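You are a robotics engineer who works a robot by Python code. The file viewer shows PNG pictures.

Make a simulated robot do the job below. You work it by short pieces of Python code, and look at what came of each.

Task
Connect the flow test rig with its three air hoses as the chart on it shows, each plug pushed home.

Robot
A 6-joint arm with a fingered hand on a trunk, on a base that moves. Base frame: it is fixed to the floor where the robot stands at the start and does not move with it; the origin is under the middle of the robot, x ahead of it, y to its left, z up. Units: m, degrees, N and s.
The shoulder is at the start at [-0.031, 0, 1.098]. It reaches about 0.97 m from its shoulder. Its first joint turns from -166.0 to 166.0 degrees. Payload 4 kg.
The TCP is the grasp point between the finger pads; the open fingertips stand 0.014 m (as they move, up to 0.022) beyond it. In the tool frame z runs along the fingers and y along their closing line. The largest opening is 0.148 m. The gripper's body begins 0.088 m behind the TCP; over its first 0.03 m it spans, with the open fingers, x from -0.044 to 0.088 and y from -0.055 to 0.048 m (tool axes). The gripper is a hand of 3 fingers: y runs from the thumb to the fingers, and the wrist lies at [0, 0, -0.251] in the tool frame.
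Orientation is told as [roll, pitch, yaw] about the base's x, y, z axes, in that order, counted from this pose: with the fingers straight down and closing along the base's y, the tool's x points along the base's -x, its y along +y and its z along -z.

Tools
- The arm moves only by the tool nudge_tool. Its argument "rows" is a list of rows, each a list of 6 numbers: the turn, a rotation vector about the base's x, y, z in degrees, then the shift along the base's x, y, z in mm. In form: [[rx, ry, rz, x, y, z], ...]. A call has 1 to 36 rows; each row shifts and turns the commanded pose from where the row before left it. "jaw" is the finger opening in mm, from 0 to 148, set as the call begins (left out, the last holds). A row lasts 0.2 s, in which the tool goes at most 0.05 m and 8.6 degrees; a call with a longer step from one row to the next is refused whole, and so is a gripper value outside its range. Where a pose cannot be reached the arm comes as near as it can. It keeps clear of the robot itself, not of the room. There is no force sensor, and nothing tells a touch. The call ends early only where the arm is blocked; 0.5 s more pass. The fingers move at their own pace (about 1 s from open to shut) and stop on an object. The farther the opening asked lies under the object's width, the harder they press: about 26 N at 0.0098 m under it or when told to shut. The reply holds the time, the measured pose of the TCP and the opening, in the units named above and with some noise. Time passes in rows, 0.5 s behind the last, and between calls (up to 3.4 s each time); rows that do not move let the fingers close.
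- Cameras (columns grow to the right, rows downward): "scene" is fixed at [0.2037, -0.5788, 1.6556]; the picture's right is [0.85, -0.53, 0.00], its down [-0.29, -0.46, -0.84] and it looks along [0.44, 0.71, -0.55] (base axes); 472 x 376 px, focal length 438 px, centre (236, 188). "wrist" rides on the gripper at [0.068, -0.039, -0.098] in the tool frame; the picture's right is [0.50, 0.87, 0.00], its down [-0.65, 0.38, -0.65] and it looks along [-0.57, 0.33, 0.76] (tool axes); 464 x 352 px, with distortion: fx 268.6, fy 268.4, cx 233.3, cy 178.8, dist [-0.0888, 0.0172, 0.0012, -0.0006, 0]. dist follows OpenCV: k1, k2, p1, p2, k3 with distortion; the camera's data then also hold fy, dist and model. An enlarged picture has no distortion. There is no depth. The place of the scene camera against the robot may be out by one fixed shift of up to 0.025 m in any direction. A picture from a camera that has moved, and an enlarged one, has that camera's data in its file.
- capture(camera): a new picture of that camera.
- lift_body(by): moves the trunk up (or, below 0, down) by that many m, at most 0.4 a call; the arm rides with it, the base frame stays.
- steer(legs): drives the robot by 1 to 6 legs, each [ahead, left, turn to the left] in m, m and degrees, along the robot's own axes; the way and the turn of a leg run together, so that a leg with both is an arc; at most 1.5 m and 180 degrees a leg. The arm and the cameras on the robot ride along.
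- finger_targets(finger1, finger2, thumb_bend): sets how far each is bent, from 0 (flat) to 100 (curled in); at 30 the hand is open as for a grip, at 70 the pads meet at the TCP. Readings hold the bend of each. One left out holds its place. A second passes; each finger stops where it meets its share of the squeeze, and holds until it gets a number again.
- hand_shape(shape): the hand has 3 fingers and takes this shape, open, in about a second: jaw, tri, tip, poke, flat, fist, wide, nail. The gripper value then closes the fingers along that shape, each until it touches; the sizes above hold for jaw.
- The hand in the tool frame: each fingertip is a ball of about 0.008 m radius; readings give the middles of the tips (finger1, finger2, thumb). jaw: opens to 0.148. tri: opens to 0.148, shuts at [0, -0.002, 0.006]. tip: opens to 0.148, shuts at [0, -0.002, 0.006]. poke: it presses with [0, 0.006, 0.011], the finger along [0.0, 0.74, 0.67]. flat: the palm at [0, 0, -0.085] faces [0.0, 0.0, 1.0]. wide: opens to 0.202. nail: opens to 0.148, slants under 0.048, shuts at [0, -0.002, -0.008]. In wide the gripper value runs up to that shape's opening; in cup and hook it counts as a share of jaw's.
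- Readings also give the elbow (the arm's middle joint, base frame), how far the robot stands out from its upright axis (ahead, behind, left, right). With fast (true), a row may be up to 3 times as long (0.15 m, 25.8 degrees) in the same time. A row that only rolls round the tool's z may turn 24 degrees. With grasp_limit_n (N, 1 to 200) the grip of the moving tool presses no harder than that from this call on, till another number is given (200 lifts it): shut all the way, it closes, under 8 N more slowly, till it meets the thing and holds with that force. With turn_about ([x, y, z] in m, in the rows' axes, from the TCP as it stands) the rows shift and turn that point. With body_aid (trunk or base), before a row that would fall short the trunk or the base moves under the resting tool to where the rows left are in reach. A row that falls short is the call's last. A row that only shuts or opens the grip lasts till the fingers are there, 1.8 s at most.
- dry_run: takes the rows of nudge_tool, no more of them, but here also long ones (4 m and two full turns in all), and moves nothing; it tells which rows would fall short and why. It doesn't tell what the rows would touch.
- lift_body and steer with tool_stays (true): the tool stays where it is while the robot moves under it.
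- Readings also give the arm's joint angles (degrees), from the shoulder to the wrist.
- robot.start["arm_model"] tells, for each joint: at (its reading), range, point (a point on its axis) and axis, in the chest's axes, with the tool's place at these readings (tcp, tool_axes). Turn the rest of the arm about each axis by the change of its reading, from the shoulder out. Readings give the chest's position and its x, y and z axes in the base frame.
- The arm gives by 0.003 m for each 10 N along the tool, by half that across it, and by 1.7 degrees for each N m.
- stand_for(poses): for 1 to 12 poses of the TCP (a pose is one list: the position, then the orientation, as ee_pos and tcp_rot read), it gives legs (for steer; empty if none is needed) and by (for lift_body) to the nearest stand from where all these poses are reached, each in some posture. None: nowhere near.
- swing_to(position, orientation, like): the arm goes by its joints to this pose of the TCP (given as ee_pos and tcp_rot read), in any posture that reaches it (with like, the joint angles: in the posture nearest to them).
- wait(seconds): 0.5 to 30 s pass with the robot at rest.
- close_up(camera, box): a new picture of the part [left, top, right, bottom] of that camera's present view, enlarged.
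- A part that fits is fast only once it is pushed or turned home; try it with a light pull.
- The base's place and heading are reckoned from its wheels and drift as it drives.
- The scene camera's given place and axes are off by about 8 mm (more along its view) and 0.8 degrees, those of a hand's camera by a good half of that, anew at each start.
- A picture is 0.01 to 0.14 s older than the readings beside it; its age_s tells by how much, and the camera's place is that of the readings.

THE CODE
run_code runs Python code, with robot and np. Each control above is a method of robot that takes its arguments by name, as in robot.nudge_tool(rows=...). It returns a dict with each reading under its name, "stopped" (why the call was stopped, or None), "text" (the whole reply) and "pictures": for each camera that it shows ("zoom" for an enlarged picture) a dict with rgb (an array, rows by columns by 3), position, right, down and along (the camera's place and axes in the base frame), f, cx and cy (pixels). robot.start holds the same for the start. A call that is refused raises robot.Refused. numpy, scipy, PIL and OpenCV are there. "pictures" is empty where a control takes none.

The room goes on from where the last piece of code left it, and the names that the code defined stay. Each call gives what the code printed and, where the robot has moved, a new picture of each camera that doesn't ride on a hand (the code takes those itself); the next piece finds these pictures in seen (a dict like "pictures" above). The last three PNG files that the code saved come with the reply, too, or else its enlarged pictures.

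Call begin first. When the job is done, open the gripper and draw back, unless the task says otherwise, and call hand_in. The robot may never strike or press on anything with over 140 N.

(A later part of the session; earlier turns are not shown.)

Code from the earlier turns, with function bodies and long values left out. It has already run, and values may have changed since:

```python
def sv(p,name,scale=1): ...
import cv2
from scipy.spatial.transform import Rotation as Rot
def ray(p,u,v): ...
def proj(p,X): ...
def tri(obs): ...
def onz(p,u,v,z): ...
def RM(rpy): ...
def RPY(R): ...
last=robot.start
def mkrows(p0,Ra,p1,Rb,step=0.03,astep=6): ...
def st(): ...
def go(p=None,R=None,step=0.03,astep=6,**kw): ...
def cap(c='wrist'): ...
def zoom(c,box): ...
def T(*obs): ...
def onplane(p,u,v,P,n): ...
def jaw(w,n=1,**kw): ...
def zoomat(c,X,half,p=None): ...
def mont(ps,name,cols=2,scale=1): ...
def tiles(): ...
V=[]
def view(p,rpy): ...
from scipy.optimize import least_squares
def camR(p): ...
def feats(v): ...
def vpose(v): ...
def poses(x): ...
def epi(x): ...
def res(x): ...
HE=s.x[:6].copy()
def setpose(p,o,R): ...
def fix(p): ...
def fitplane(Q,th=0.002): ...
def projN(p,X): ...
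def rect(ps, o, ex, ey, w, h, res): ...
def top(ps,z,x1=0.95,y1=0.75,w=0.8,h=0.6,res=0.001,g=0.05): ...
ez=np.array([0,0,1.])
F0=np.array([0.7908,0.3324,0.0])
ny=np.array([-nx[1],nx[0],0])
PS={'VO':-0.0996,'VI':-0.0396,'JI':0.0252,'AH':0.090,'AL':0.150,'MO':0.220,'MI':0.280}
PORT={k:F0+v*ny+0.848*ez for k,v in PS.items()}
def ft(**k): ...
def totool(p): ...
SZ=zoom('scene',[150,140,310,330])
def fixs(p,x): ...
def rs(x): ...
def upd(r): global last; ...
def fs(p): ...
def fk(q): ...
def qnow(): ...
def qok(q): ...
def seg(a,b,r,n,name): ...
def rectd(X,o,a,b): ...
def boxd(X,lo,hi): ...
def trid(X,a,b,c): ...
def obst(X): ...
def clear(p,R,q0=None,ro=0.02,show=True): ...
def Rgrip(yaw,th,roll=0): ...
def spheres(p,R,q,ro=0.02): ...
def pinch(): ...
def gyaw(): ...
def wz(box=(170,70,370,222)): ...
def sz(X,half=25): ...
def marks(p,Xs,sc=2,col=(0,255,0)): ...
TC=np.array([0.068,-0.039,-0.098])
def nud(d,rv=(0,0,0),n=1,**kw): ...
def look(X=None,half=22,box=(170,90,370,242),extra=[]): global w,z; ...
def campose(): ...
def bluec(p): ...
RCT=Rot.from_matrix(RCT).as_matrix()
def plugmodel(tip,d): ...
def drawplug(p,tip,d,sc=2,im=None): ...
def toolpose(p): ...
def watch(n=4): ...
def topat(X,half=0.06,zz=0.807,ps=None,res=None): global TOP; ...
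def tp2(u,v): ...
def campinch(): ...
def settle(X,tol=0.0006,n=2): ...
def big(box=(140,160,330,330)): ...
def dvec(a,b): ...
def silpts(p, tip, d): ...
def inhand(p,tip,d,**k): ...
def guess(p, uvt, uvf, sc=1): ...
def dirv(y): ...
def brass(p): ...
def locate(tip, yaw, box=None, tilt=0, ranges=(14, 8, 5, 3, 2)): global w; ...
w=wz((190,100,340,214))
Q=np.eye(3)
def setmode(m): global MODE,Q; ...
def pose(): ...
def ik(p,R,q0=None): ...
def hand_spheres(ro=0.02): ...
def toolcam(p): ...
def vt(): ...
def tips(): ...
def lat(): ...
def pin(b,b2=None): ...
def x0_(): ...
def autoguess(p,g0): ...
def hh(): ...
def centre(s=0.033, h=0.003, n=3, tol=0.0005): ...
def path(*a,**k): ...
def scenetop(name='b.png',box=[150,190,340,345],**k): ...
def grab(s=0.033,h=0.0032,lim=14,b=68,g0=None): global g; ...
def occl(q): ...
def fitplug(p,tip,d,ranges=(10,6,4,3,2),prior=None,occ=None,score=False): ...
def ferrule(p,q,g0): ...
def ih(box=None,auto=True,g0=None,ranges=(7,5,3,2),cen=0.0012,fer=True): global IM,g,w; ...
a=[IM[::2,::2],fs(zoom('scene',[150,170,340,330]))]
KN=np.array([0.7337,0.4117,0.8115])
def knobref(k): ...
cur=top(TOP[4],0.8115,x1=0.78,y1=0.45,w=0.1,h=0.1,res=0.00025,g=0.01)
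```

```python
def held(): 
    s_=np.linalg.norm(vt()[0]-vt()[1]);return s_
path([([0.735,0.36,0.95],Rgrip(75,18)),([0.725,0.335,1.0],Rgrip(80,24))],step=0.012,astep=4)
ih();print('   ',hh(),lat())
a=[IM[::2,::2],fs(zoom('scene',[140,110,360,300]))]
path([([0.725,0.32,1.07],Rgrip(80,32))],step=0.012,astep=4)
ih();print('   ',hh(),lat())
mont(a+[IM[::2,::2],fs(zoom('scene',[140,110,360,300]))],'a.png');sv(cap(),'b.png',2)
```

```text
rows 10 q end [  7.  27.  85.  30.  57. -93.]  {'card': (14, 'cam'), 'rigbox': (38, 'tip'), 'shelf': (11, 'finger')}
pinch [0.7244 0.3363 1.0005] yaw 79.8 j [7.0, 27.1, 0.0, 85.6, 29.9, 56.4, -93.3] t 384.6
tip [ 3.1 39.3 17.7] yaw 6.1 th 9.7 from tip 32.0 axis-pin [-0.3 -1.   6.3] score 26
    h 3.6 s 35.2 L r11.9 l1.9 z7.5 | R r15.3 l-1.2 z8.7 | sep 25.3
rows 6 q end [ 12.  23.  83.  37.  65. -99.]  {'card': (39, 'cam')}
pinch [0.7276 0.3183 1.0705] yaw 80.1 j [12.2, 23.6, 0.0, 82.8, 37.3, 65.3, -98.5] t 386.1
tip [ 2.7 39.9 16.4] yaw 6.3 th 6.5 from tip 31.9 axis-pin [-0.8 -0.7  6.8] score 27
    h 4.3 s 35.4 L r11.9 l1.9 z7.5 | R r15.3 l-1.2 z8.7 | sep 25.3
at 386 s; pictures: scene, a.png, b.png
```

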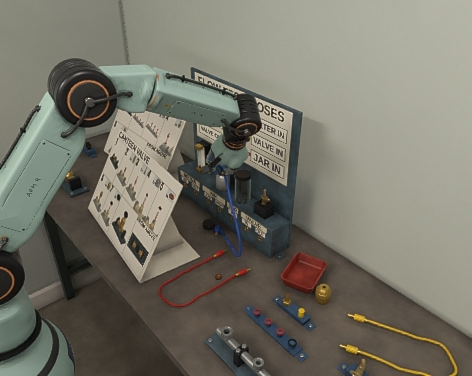

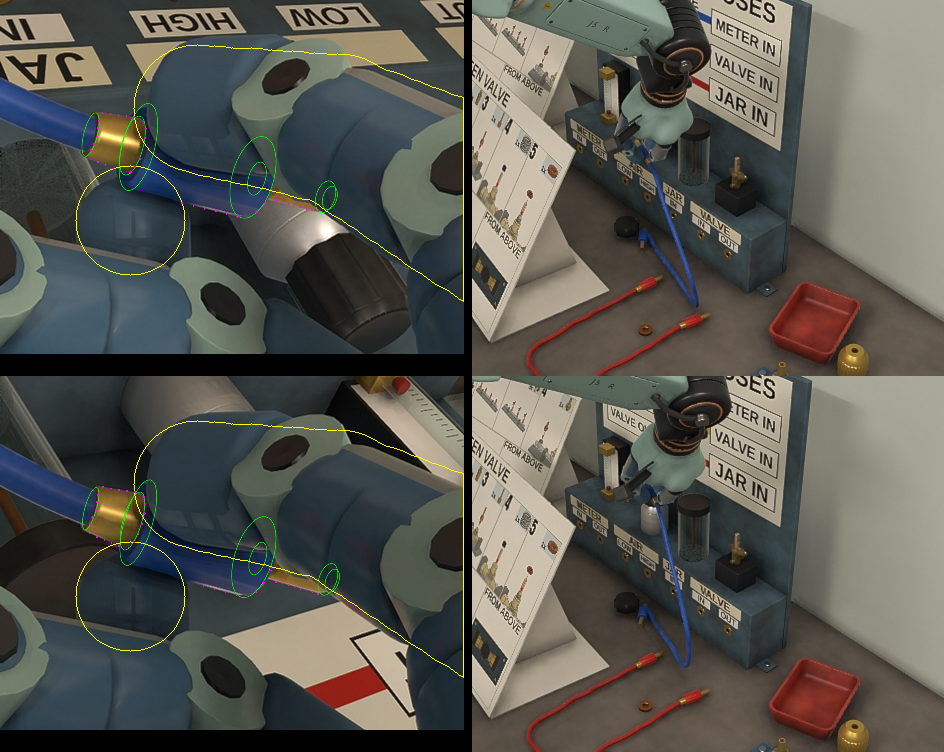

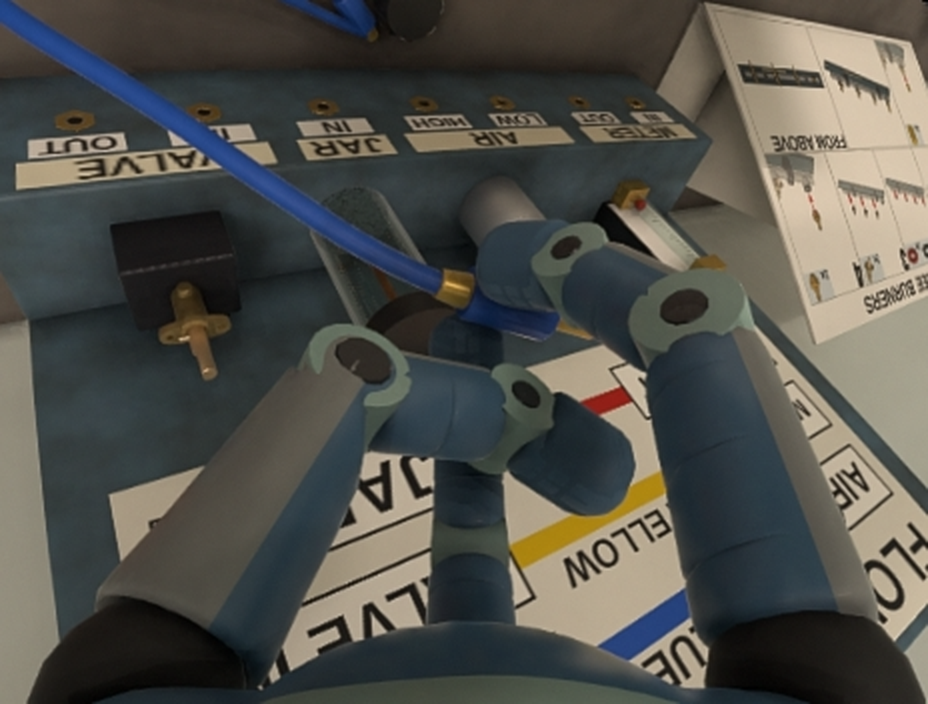

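```python
path([([0.72,0.30,1.13],Rgrip(80,44))],step=0.01,astep=3)
ih();print('   ',hh(),lat())
a=[IM[::2,::2],fs(zoom('scene',[130,90,380,300]))]
path([([0.715,0.30,1.18],Rgrip(80,54))],step=0.008,astep=3)
ih();print('   ',hh(),lat())
mont(a+[IM[::2,::2],fs(zoom('scene',[130,90,380,300]))],'a.png')
```

```text
rows 7 q end [  19.   21.   83.   49.   74. -106.]  {}
pinch [0.7181 0.3006 1.13  ] yaw 79.9 j [18.9, 21.2, 0.0, 82.9, 49.2, 74.2, -105.8] t 388.0
tip [ 3.6 39.4 14.6] yaw 6.1 th 5.9 from tip 31.3 axis-pin [ 0.3 -0.6  5.4] score 22
    h 3.0 s 34.7 L r11.9 l1.9 z7.5 | R r15.3 l-1.2 z8.7 | sep 25.3
rows 7 q end [  22.   20.   82.   58.   81. -109.]  {}
pinch [0.7158 0.3004 1.1798] yaw 80.3 j [22.3, 20.3, 0.0, 82.0, 58.4, 81.1, -109.0] t 389.7
tip [ 3.5 39.6 15.3] yaw 6.6 th 6.0 from tip 31.6 axis-pin [-0.1 -0.6  6. ] score 26
    h 3.5 s 35.0 L r11.9 l1.9 z7.5 | R r15.3 l-1.2 z8.7 | sep 25.3
at 390 s; pictures: scene, a.png
```

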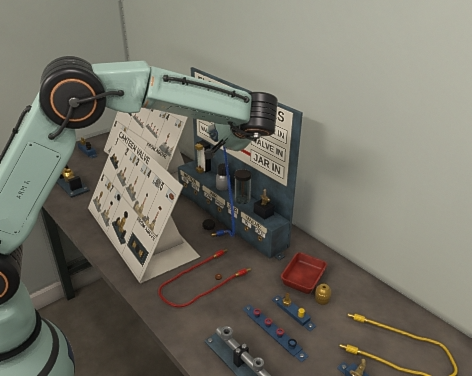

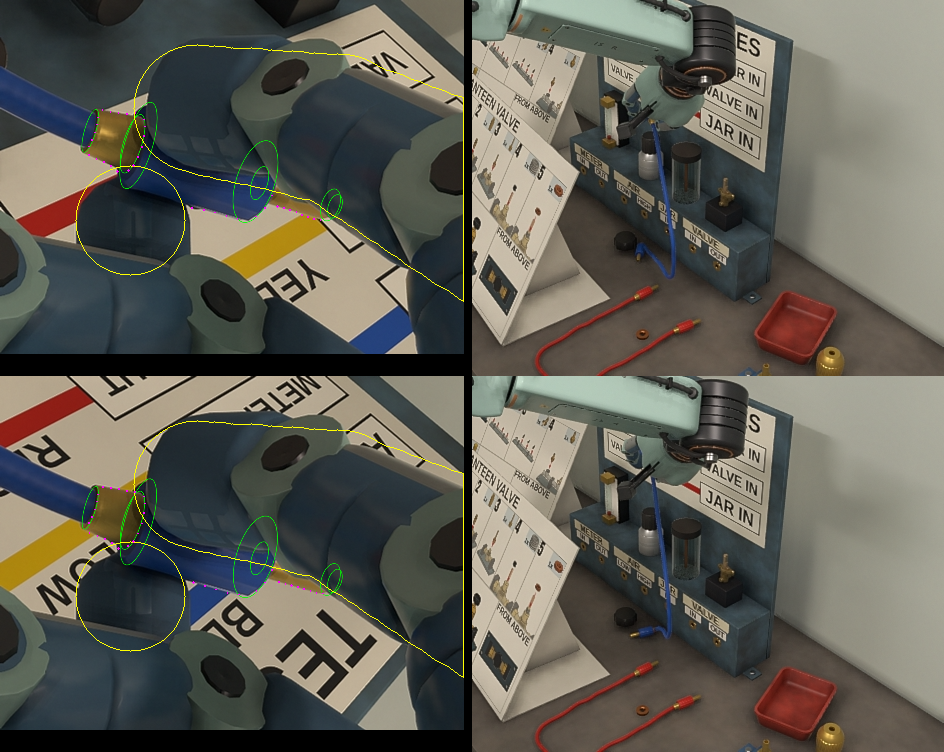

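```python
path([([0.71,0.30,1.26],Rgrip(80,58))],step=0.008,astep=3)
upd(robot.wait(seconds=1.5))
ih();print('   ',hh(),lat())
z=fs(zoom('scene',[150,100,340,280]));sv(z,'a.png',2);f=fix(cap());sv(f,'b.png',2)
```

```text
rows 11 q end [  24.   18.   76.   61.   88. -102.]  {}
pinch [0.7106 0.2993 1.2599] yaw 79.7 j [24.0, 17.4, 0.0, 75.9, 61.4, 87.7, -101.8] t 392.2
tip [ 3.9 39.9 14. ] yaw 7.5 th 2.9 from tip 31.5 axis-pin [-0.2 -0.3  6.4] score 22
    h 4.2 s 35.1 L r11.9 l1.9 z7.5 | R r15.3 l-1.2 z8.7 | sep 25.3
at 394 s; pictures: scene, a.png, b.png
```

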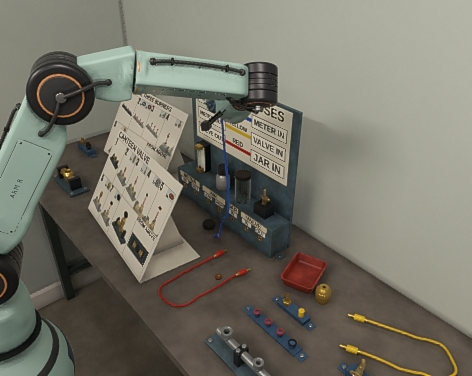

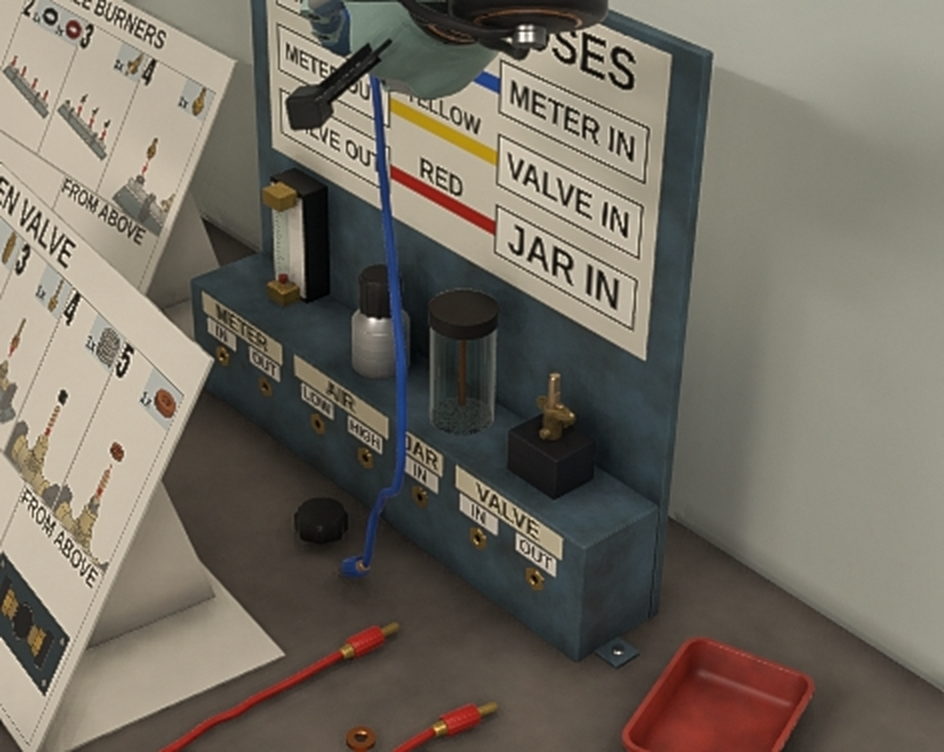

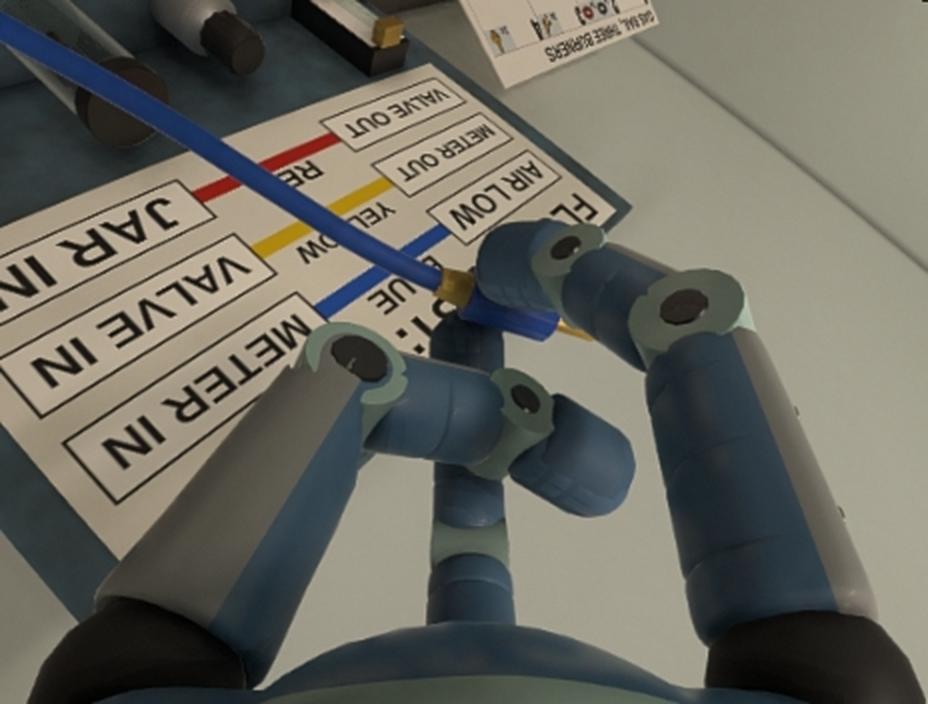

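```python
zA=z;pA=pinch()
path([([0.71,0.30,1.29],Rgrip(80,58)),([0.72,0.44,1.29],Rgrip(80,58))],step=0.012,astep=3)
upd(robot.wait(seconds=2));pB=pinch()
zB=fs(zoom('scene',[150,100,340,280]));sv(zB,'a.png',2);print(lat())
```

```text
rows 15 q end [  8.  16.  72.  60.  76. -90.]  {}
pinch [0.7193 0.44   1.2898] yaw 80.4 j [7.6, 16.6, 0.0, 71.1, 59.6, 76.6, -89.0] t 397.3
L r11.1 l1.8 z5.3 | R r13.4 l-0.4 z8.2 | sep 22.6
at 399 s; pictures: scene, a.png
```

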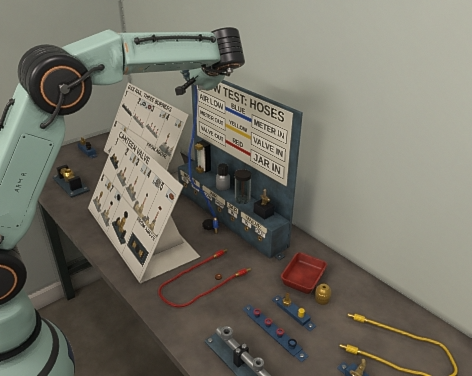

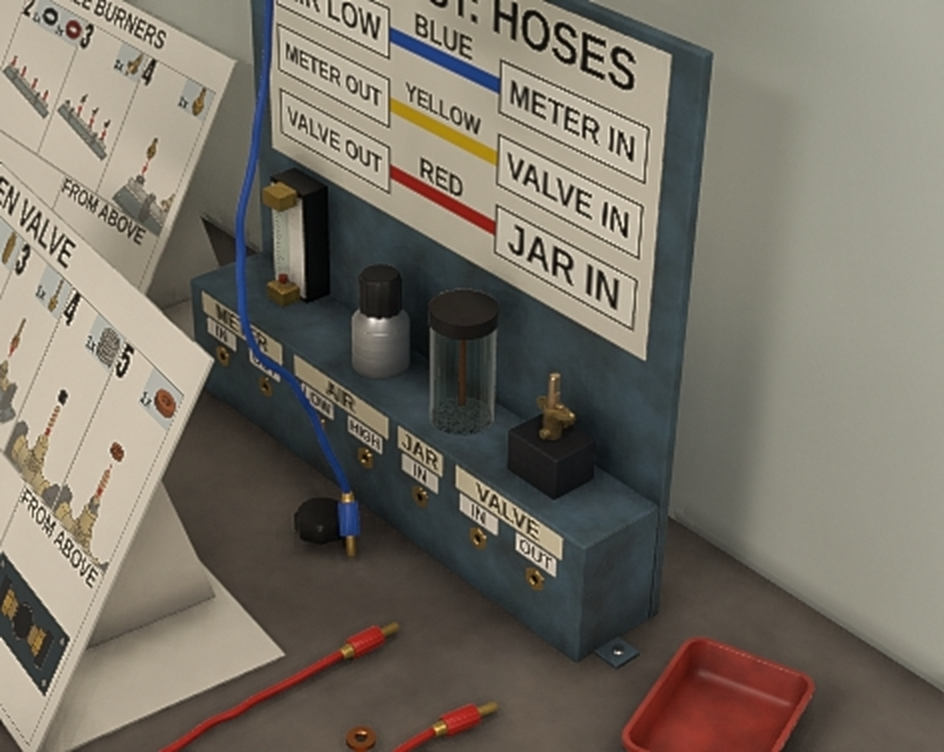

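```python
ih();print('   ',hh(),lat());sv({'rgb':IM},'a.png')
for zz in [0.80,0.82,0.84,0.86]:print(onz(zB,351/2,556/2,zz))
sv(fs(zoom('scene',[195,205,235,240])),'b.png',2)
```

```text
tip [-1.1 29.9  2.3] yaw -8.6 th 9.0 from tip 20.0 axis-pin [ 1.9  1.4 -6.8] score 13
    h -8.1 s 23.5 L r11.1 l1.8 z5.3 | R r13.4 l-0.4 z8.2 | sep 22.6
[0.7372 0.3748 0.8   ]
[0.7252 0.353  0.82  ]
[0.7132 0.3313 0.84  ]
[0.7012 0.3095 0.86  ]
at 399 s; pictures: a.png, b.png
```

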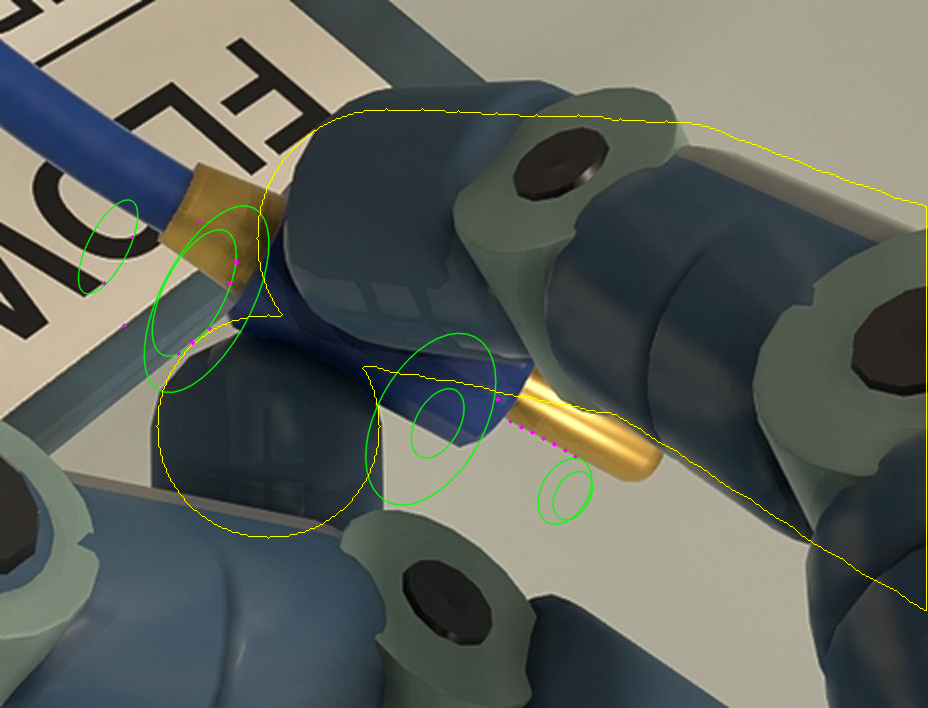

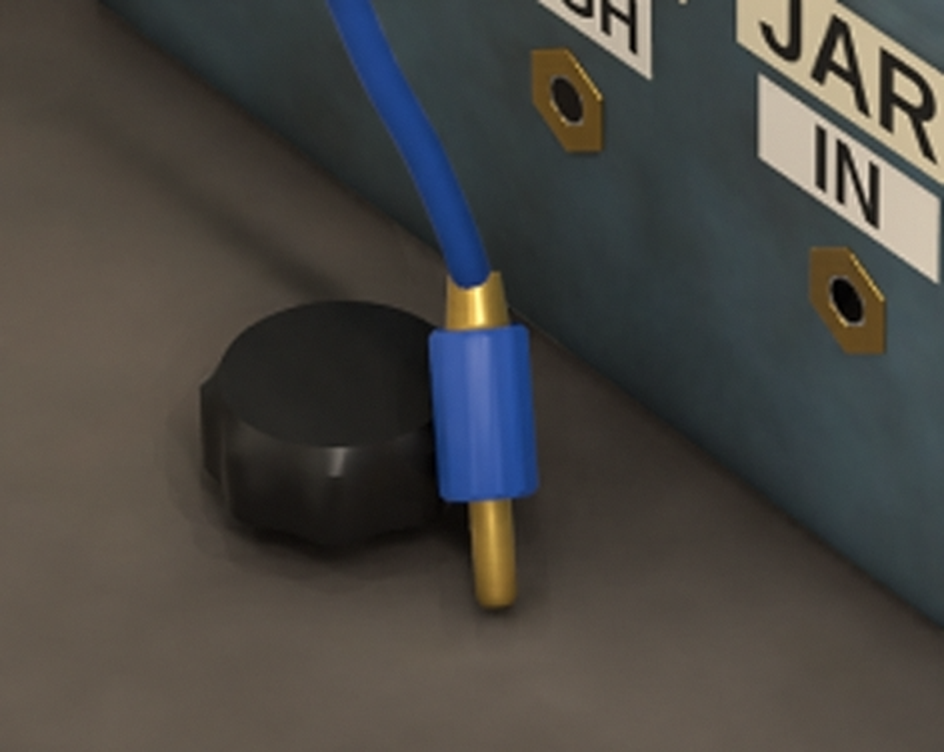

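```python
def manual(uvt,uvf,x0=None):
    q=toolcam(w);x0=x0_() if x0 is None else x0
    f=onplane(q,uvf[0]/2,uvf[1]/2,[x0,0,0],np.array([1.,0,0]));o,d=ray(q,uvt[0]/2,uvt[1]/2)
    b=(o-f)@d;disc=b*b-((o-f)@(o-f)-0.048**2);tt=o+d*(-b+np.sqrt(max(disc,0)));return tt,(tt-f)/np.linalg.norm(tt-f)
ih(g0=manual((645,462),(178,200)),fer=False);print('   ',hh(),lat());sv({'rgb':IM},'a.png')
def knobnow(name='b.png'):
    mont([top([fs(SZ)],0.817,x1=0.78,y1=0.45,w=0.1,h=0.1,res=0.00025,g=0.01),top([sz(KN,16)],0.817,x1=0.78,y1=0.45,w=0.1,h=0.1,res=0.00025,g=0.01)],name)
knobnow()
```

```text
tip [ 1.7 37.4  9. ] yaw -1.1 th -3.5 from tip 28.1 axis-pin [2.3 0.3 4.7] score 28
    h 4.2 s 32.0 L r11.1 l1.8 z5.3 | R r13.4 l-0.4 z8.2 | sep 22.6
at 399 s; pictures: a.png, b.png
```

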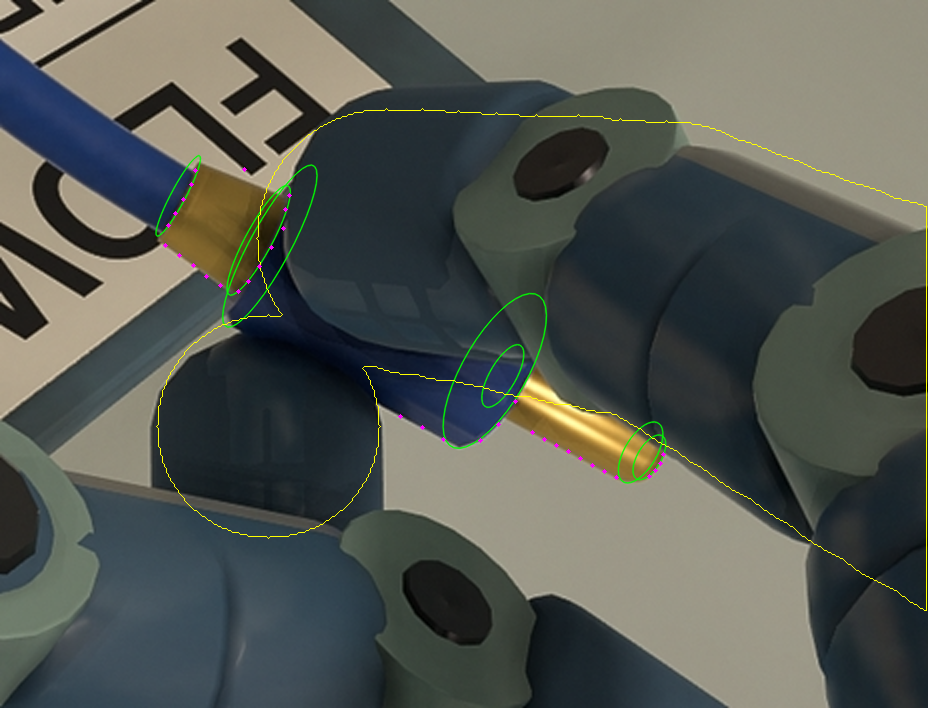

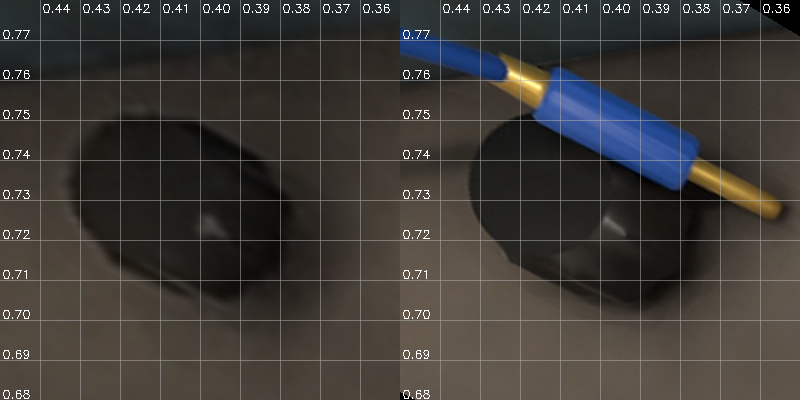

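```python
path([([0.715,0.42,1.31],Rgrip(80,68)),([0.712,0.42,1.335],Rgrip(80,70))],step=0.006,astep=2.5)
upd(robot.wait(seconds=0.7));print(lat())
zA=fs(zoom('scene',[170,160,260,250]));pA=pinch()
ih(fer=True);print('   ',hh(),lat());mont([IM[::2,::2],zA],'a.png')
```

```text
rows 10 q end [ 13.  14.  75.  73.  81. -96.]  {}
pinch [0.7101 0.4204 1.3342] yaw 79.9 j [12.5, 14.3, 0.0, 75.6, 73.0, 80.3, -95.9] t 401.8
L r11.1 l1.8 z5.3 | R r13.4 l-0.4 z8.2 | sep 22.6
tip [ 1.7 37.3  9.2] yaw -1.1 th -3.1 from tip 28.1 axis-pin [2.3 0.3 4.7] score 26
    h 4.2 s 31.9 L r11.1 l1.8 z5.3 | R r13.4 l-0.4 z8.2 | sep 22.6
at 403 s; pictures: scene, a.png
```

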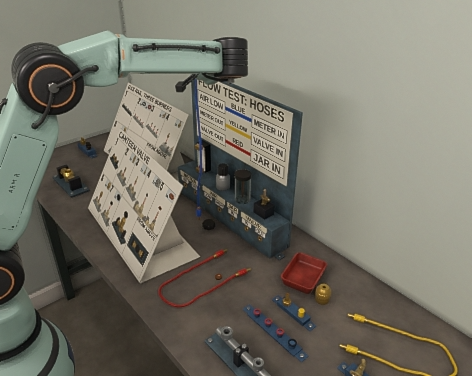

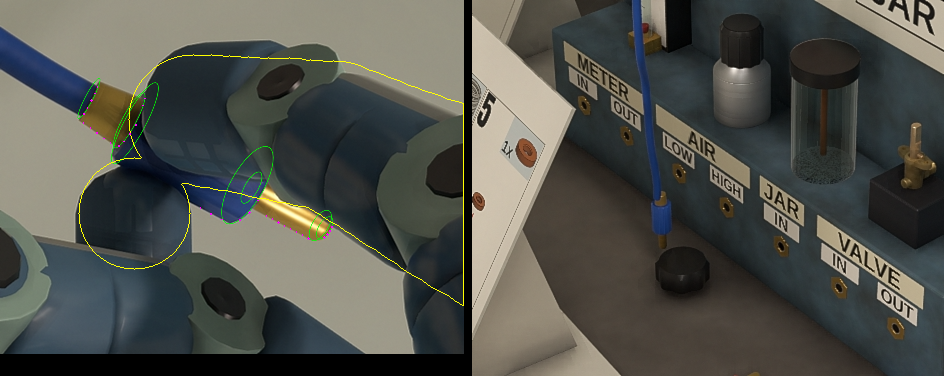

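```python
upd(robot.wait(seconds=1.5));zA=fs(zoom('scene',[170,170,230,230]));pA=pinch()
path([([0.712,0.50,1.335],Rgrip(80,70))],step=0.008,astep=2.5)
upd(robot.wait(seconds=2));pB=pinch();zB=fs(zoom('scene',[170,170,230,230]));print(lat())
upd(robot.wait(seconds=0.6));zC=fs(zoom('scene',[170,170,230,230]))
mont([zA,zB,zC],'a.png')
```

```text
rows 10 q end [  3.  15.  75.  72.  72. -92.]  {}
pinch [0.7111 0.5011 1.3358] yaw 79.9 j [2.9, 15.1, 0.0, 73.9, 72.0, 71.3, -92.0] t 409.1
L r11.1 l1.8 z5.3 | R r13.4 l-0.4 z8.2 | sep 22.6
at 412 s; pictures: scene, a.png
```

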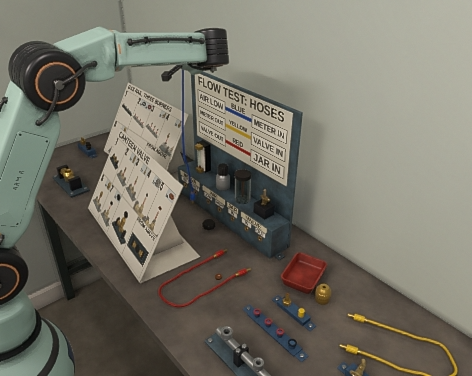

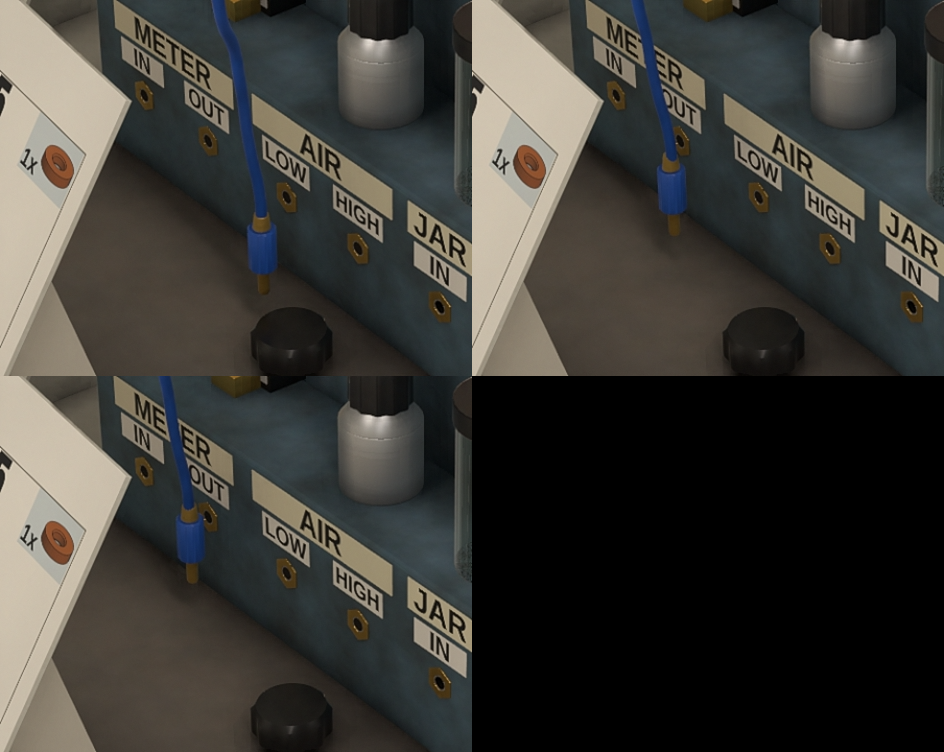

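```python
for zz in [0.81,0.82,0.83,0.84,0.85]:print(zz,onz(zA,264,292,zz),onz(zB,203,235,zz),onz(zC,193,207,zz))
ps=[]
for k in range(4):
    upd(robot.wait(seconds=0.5 if k else 3));ps.append(fs(zoom('scene',[170,170,230,230])))
mont(ps,'a.png');print(lat())
```

```text
0.81 [0.7411 0.4578 0.81  ] [0.7373 0.5197 0.81  ] [0.7446 0.5459 0.81  ]
0.82 [0.7349 0.4458 0.82  ] [0.7312 0.507  0.82  ] [0.7385 0.5329 0.82  ]
0.83 [0.7288 0.4339 0.83  ] [0.7251 0.4943 0.83  ] [0.7323 0.5199 0.83  ]
0.84 [0.7227 0.4219 0.84  ] [0.719  0.4816 0.84  ] [0.7261 0.5069 0.84  ]
0.85 [0.7166 0.4099 0.85  ] [0.7129 0.4689 0.85  ] [0.72   0.4939 0.85  ]
L r11.1 l1.8 z5.3 | R r13.4 l-0.4 z8.2 | sep 22.6
at 417 s; pictures: scene, a.png
```

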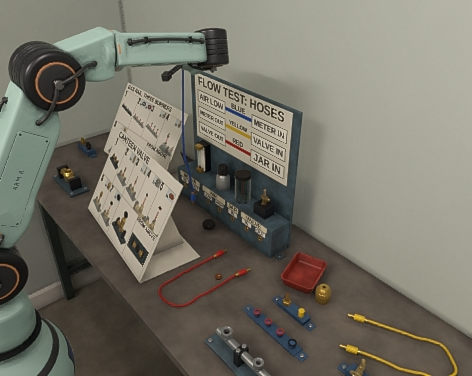

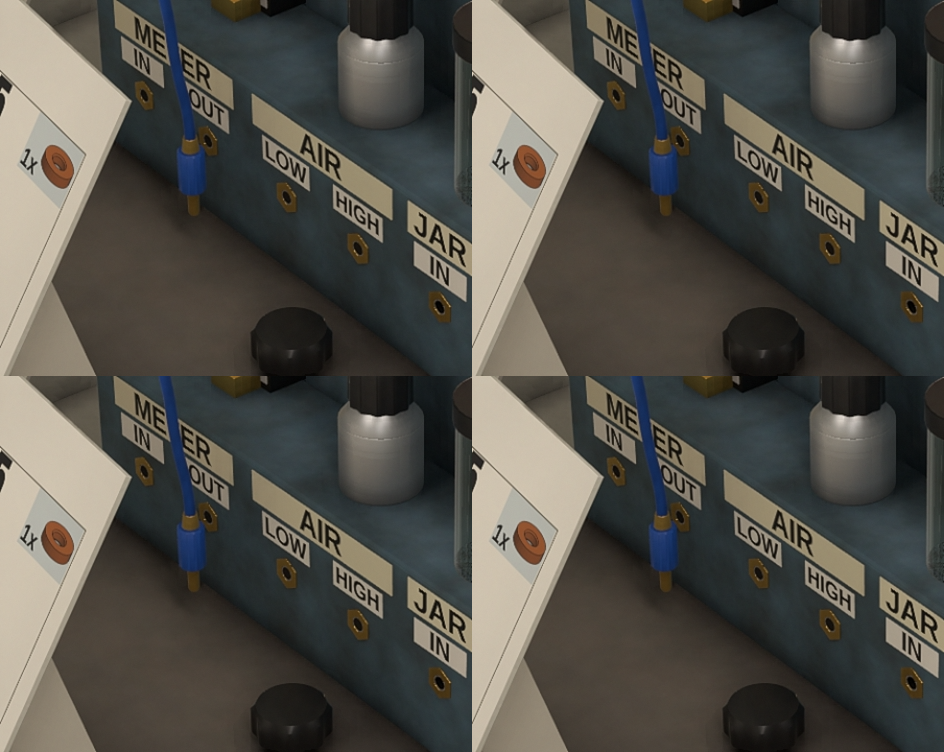

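```python
def cor(): return fs(zoom('scene',[140,120,300,260]))
path([([0.70,0.495,1.30],Rgrip(70,68)),([0.675,0.50,1.25],Rgrip(52,62))],step=0.008,astep=3)
a=[cor()];print(lat())
path([([0.68,0.53,1.18],Rgrip(30,52))],step=0.008,astep=3)
ih();print('   ',hh(),lat())
mont(a+[cor(),IM[::2,::2],cap()],'a.png')
```

```text
rows 13 q end [ -9.  -2. 107.  73.  30. -90.]  {}
pinch [0.6765 0.4995 1.2513] yaw 51.8 j [-8.7, -2.2, 0.0, 106.6, 71.8, 30.0, -87.9] t 420.5
L r11.1 l1.8 z5.3 | R r12.2 l-0.5 z8.2 | sep 21.6
rows 10 q end [-25.   2. 108. -32.  11.  32.]  {}
pinch [0.6779 0.5319 1.1801] yaw 30.2 j [-25.4, 2.5, 0.0, 107.7, -31.5, 11.1, 31.2] t 423.5
tip [ 1.3 37.3  8.3] yaw -1.3 th -5.5 from tip 27.9 axis-pin [1.9 0.5 5. ] score 29
    h 4.6 s 32.1 L r11.1 l1.8 z5.3 | R r12.2 l-0.5 z8.2 | sep 21.6
at 423 s; pictures: scene, a.png
```

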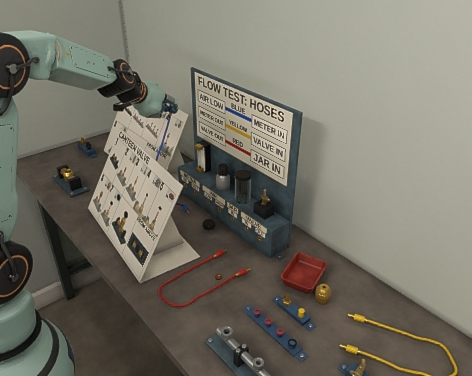

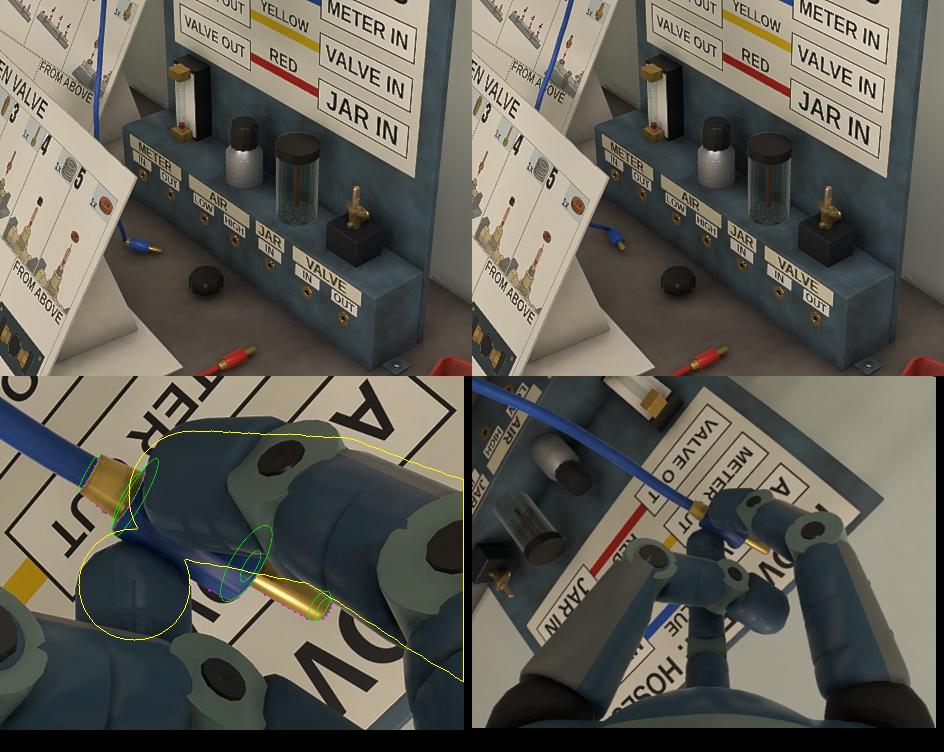

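```python
path([([0.70,0.555,1.11],Rgrip(20,36)),([0.71,0.575,1.02],Rgrip(12,20))],step=0.008,astep=3)
a=[cor()];print(lat())
path([([0.708,0.59,0.93],Rgrip(9,8))],step=0.008,astep=3)
ih();print('   ',hh(),lat())
mont(a+[cor(),IM[::2,::2],cap()],'a.png')
```

```text
rows 22 q end [-29.  31.  75. -17.  49.  35.]  {'card': (25, 'cam')}
pinch [0.7115 0.5738 1.0201] yaw 12.1 j [-28.6, 31.5, 0.0, 74.7, -16.8, 48.8, 34.5] t 428.3
L r7.2 l-0.9 z4.0 | R r8.5 l0.6 z6.2 | sep 13.1
rows 12 q end [-28.  45.  62.  -9.  58.  32.]  {'card': (8, 'cam'), 'shelf': (37, 'thumb')}
pinch [0.709  0.5906 0.9304] yaw 9.1 j [-27.6, 45.4, 0.0, 61.3, -9.2, 58.6, 32.0] t 431.6
tip [-2.7 37.8  5.1] yaw 1.5 th -18.6 from tip 27.5 axis-pin [-3.4  2.8  7.9] score 10
    h 10.1 s 31.4 L r7.2 l-0.9 z4.0 | R r8.5 l0.6 z6.2 | sep 13.1
at 432 s; pictures: scene, a.png
```

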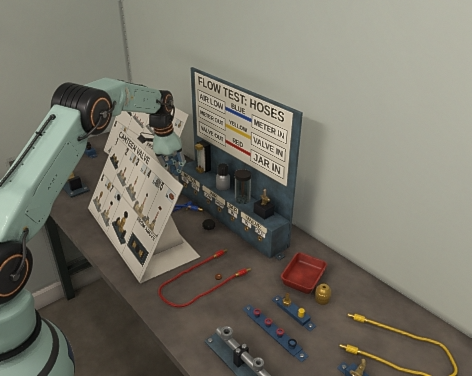

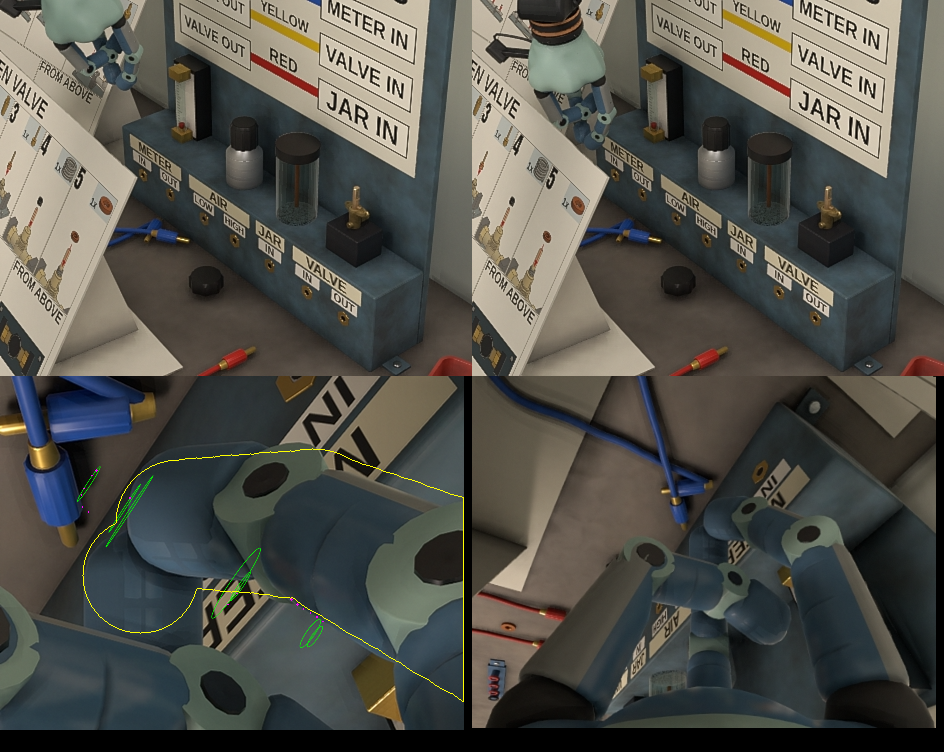

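```python
pin(55)
path([([0.725,0.56,0.98],Rgrip(9,3)),([0.735,0.52,1.02],Rgrip(30,-5))],step=0.02)
upd(robot.wait(seconds=0.5))
f=fix(cap());sv(f,'a.png',2)
sv({'rgb':top([f,wz((0,0,232,176)),wz((150,0,382,176))],0.805,x1=0.80,y1=0.72,w=0.40,h=0.34,res=0.0004)},'b.png')
```

```text
pin 55 55 [61.0, 62.0, 100.0] L r24.4 l-1.0 z5.1 | R r24.5 l-0.0 z4.3 | sep 41.8 432.9
rows 8 q end [-20.  52.  31.  -3.  93.  -0.]  {'card': (25, 'cam'), 'shelf': (16, 'finger'), 'panel': (38, 'wrist')}
pinch [0.7348 0.5195 1.0185] yaw 29.8 j [-20.0, 51.9, 0.0, 31.9, -3.2, 92.8, -0.1] t 435.0
at 435 s; pictures: scene, a.png, b.png
```

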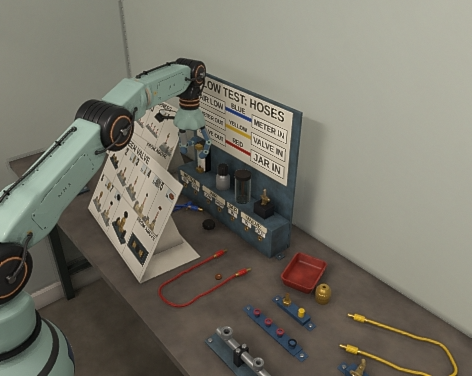

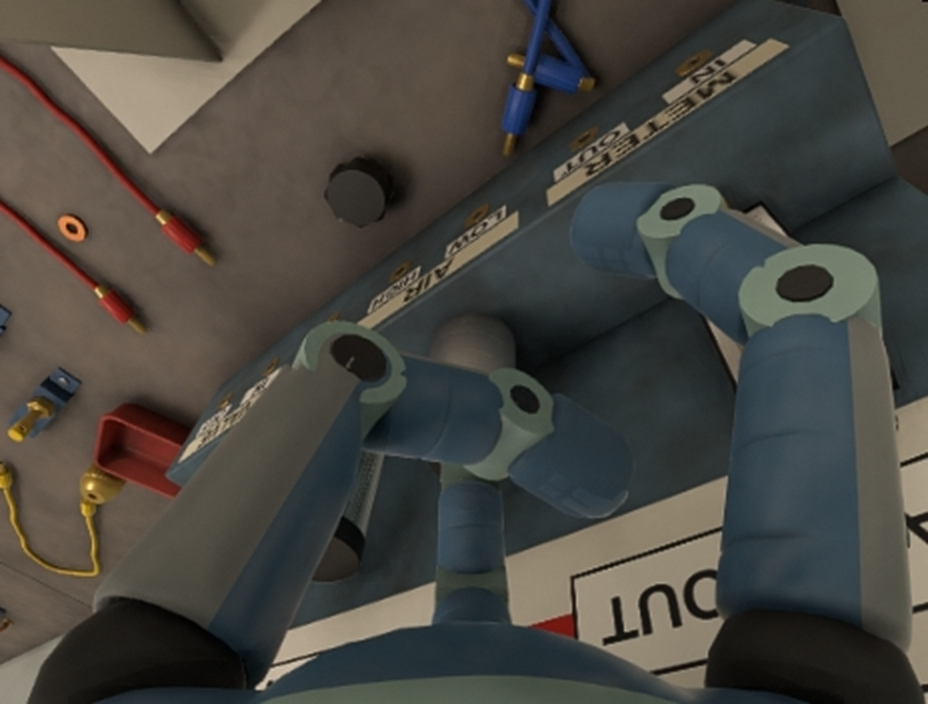

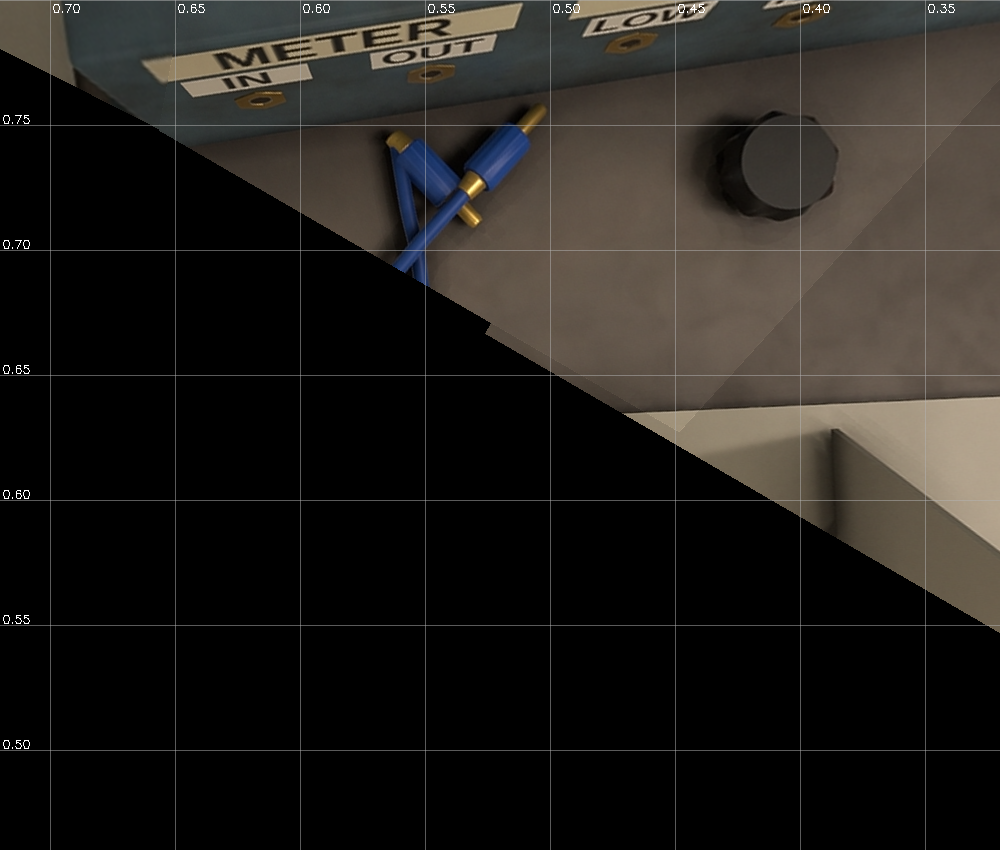

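```python
path([([0.72,0.50,1.14],Rgrip(30,12)),([0.66,0.40,1.20],Rgrip(30,15)),([0.60,0.28,1.22],Rgrip(30,15))])
r=upd(robot.steer(legs=[[0.0,0.25,0],[0.04,0,0]]));st();print(last['robot x, y, heading'],last['stands out'])
r=upd(robot.lift_body(by=0.06));print(r['text'])
```

```text
rows 15 q end [  3.  -7.  96.   7.  69. -25.]  {'shelf': (37, 'finger')}
pinch [0.5995 0.2793 1.2211] yaw 30.0 j [3.6, -6.9, 0.0, 95.0, 7.3, 69.4, -25.6] t 438.9
pos [0.5878, 0.5236, 1.2251] rot [15.1, 0.2, -60.0] w 0.0403 j [3.5, -6.8, 0.0, 95.0, 7.2, 69.4, -25.4] elb [0.1859, 0.4499, 1.4711] t 442.7
[0.1652, 0.4457, 9.8] [0.478, 0.293, 0.343, 0.26]
time: 444.0
ee_pos: [0.5855, 0.5226, 1.2846]
tcp_rot: [15.3, 0.1, -59.8]
gripper_width: 0.04
shape: fingers
bend: [55.0, 55.0, 100.0]
fingertips: [[0.0314, 0.018, 0.0058], [-0.0307, 0.0177, 0.006], [-0.0006, 0.0279, -0.0382]]
joint angles: [3.4, -6.0, 0.0, 99.1, 6.9, 68.4, -25.5]
elbow: [0.1862, 0.4522, 1.5372]
trunk travel left (down, up): [-0.31, 0.007]
robot x, y, heading: [0.1654, 0.4457, 9.8]
stands out: [0.476, 0.26, 0.343, 0.26]
chest position: [0.1253, 0.4394, 1.1637]
chest axes: [[0.9819, 0.1701, -0.0832], [-0.1707, 0.9853, 0.0], [0.082, 0.0142, 0.9965]]
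at 444 s; pictures: scene
```

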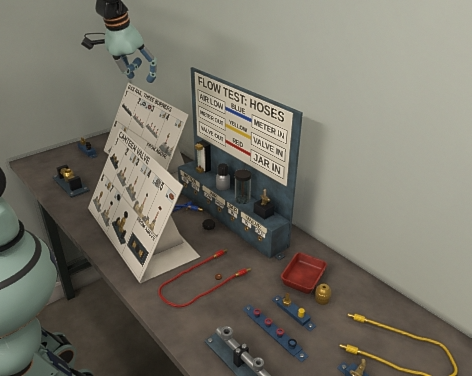

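```python
RES=0.0003;S_HI=0.33;Z_HI=0.915;FW=0.48;FH=0.10
def facerect(ps): return rect(ps,F0+S_HI*ny+Z_HI*ez,-ny,-ez,FW,FH,RES)
REF=facerect([V[0]['F']]+V[0]['T'])
def gray(im):
    g_=cv2.cvtColor(im,cv2.COLOR_RGB2GRAY).astype('float32');return np.sqrt(g_+4)
PATCH=[(s_,0.848,0.012,0.011,'p'+k) for k,s_ in PS.items()]+[(s_,0.8698,0.023,0.0095,'l'+k) for k,s_ in PS.items()]+[(s_,0.890,0.018,0.011,'b%d'%i) for i,s_ in enumerate([0.275,0.225,0.165,0.12,0.075,0.025,-0.045,-0.095])]
def matches(ps,rng=0.008,thr=0.8):
    out=[];Rg_=gray(REF)
    for p in ps:
        im=facerect([p]);G_=gray(im);valid=im.sum(-1)>0
        for s_,z_,hw,hh_,n in PATCH:
            c,r_=(S_HI-s_)/RES,(Z_HI-z_)/RES;c0,c1,r0,r1=int(c-hw/RES),int(c+hw/RES),int(r_-hh_/RES),int(r_+hh_/RES);m=int(rng/RES)
            if not valid[r0:r1,c0:c1].all():continue
            t=Rg_[r0:r1,c0:c1];S=cv2.matchTemplate(G_[max(r0-m,0):r1+m,max(c0-m,0):c1+m],t,cv2.TM_CCOEFF_NORMED)
            i,j=np.unravel_index(S.argmax(),S.shape)
            if S[i,j]<thr or i in(0,S.shape[0]-1) or j in(0,S.shape[1]-1):continue
            di=0.5*(S[i-1,j]-S[i+1,j])/(S[i-1,j]-2*S[i,j]+S[i+1,j]);dj=0.5*(S[i,j-1]-S[i,j+1])/(S[i,j-1]-2*S[i,j]+S[i,j+1])
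            dz=-(i+di+max(r0-m,0)-r0)*RES;ds=-(j+dj+max(c0-m,0)-c0)*RES
            X=F0+s_*ny+z_*ez;out.append((p,X,proj(p,X+ds*ny+dz*ez),n,ds,dz))
    return out
def solve(ms,sr=0.3,st_=0.006,c=None):
    # rigid correction of the cameras: X_map = Rr (X - c) + c + t
    c=np.mean([m[0]['position'] for m in ms],0) if c is None else c
    def ap(p,x):
        Rr=Rot.from_rotvec(x[:3]).as_matrix();return setpose(p,Rr@(p['position']-c)+c+x[3:],Rr@camR(p))
    def f(x):
        e=[]
        for p,X,uv,n,_,_ in ms:
            q=ap(p,x);e.append((proj(q,X)-uv)/q['f']*((X-q['position'])@q['along'])/0.00025)
        return np.r_[np.concatenate(e),x[:3]/np.radians(sr),x[3:]/st_]
    s_=least_squares(f,np.zeros(6),x_scale=0.001,loss='soft_l1')
    print('n',len(ms),'rot',np.degrees(s_.x[:3]).round(2),'t',(s_.x[3:]*1000).round(1),'rms mm %.2f'%(0.25*np.sqrt(np.mean(s_.fun[:-6]**2))))
    return s_.x,c,ap
GR=np.eye(3);GT=np.zeros(3)
_fix=fix
def fix0(p):
    R=camR(p);return setpose(p,np.array(p['position'])+R@HE[3:6],R@Rot.from_rotvec(HE[:3]).as_matrix())
def fix(p):
    q=fix0(p);return setpose(q,GR@q['position']+GT,GR@camR(q))
def toolcam(p): return fix0(setpose(p,Q.T@TC,Q.T@RCT))
def pose(): return GR@np.array(last['ee_pos'],float)+GT,GR@RM(last['tcp_rot'])@Q
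_fk=fk
def fk(q):
    a,b,fr=_fk(q);return GR@a+GT,GR@b,[(GR@c+GT,GR@x) for c,x in fr]
_nt=robot.nudge_tool
class _R:
    def __getattr__(s,k): return getattr(ROB,k)
    def nudge_tool(s,rows,**k):
        return ROB.nudge_tool(rows=[[float(v) for v in np.r_[GR.T@np.array(r[:3],float),GR.T@np.array(r[3:],float)]] for r in rows],**k)
ROB=robot;robot=_R()
def regviews(wps,rng=0.015):
    global GR,GT
    ps=[]
    for X,R in wps:
        path([(X,R)]);upd(robot.wait(seconds=0.5));ps+=[fix(cap())]+[wz(b) for b in ([40,0,272,176],[200,0,432,176],[40,130,272,306],[200,130,432,306])]
    ms=matches([p for p in ps if p.get('dist') is None],rng=rng);x,c,ap=solve(ms,sr=0.5,st_=0.02)
    Rr=Rot.from_rotvec(x[:3]).as_matrix();GR=Rr@GR;GT=Rr@(GT-c)+c+x[3:]
    print('G rot',Rot.from_matrix(GR).as_rotvec(degrees=True),'shift at rig',(GR@PORT['AL']+GT-PORT['AL'])*1000)
    return [ap(p,x) for p in ps]
pin(40)
ps=regviews([([0.66,0.55,1.14],Rgrip(60,12)),([0.70,0.45,1.06],Rgrip(50,10)),([0.72,0.33,1.04],Rgrip(75,10))])
mont([REF]+[facerect(ps[i:i+5]) for i in (0,5,10)],'a.png',1,0.7)
```

```text
pin 40 40 [40.0, 40.0, 100.0] L r63.9 l-0.3 z6.1 | R r62.0 l0.4 z5.9 | sep 108.7 445.3
rows 6 q end [  4.  12.  99.  12.  57. -60.]  {}
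pinch [0.6599 0.5484 1.1391] yaw 60.2 j [4.1, 12.6, 0.0, 98.5, 12.1, 57.8, -60.3] t 447.0
rows 5 q end [ 14.  22.  98.  12.  50. -62.]  {}
pinch [0.6984 0.4504 1.0636] yaw 50.1 j [14.4, 22.2, 0.0, 97.6, 12.3, 50.4, -62.0] t 449.0
rows 5 q end [ 27.  33.  83.  14.  60. -99.]  {}
pinch [0.7227 0.3298 1.0394] yaw 75.0 j [27.5, 33.4, 0.0, 83.1, 14.7, 60.3, -100.1] t 451.0
n 65 rot [-0.11  0.12  0.14] t [-1.4  5.5  0.2] rms mm 0.63
G rot [-0.1109  0.1239  0.1409] shift at rig [-2.2951  5.2567 -0.2502]
at 452 s; pictures: scene, a.png
```

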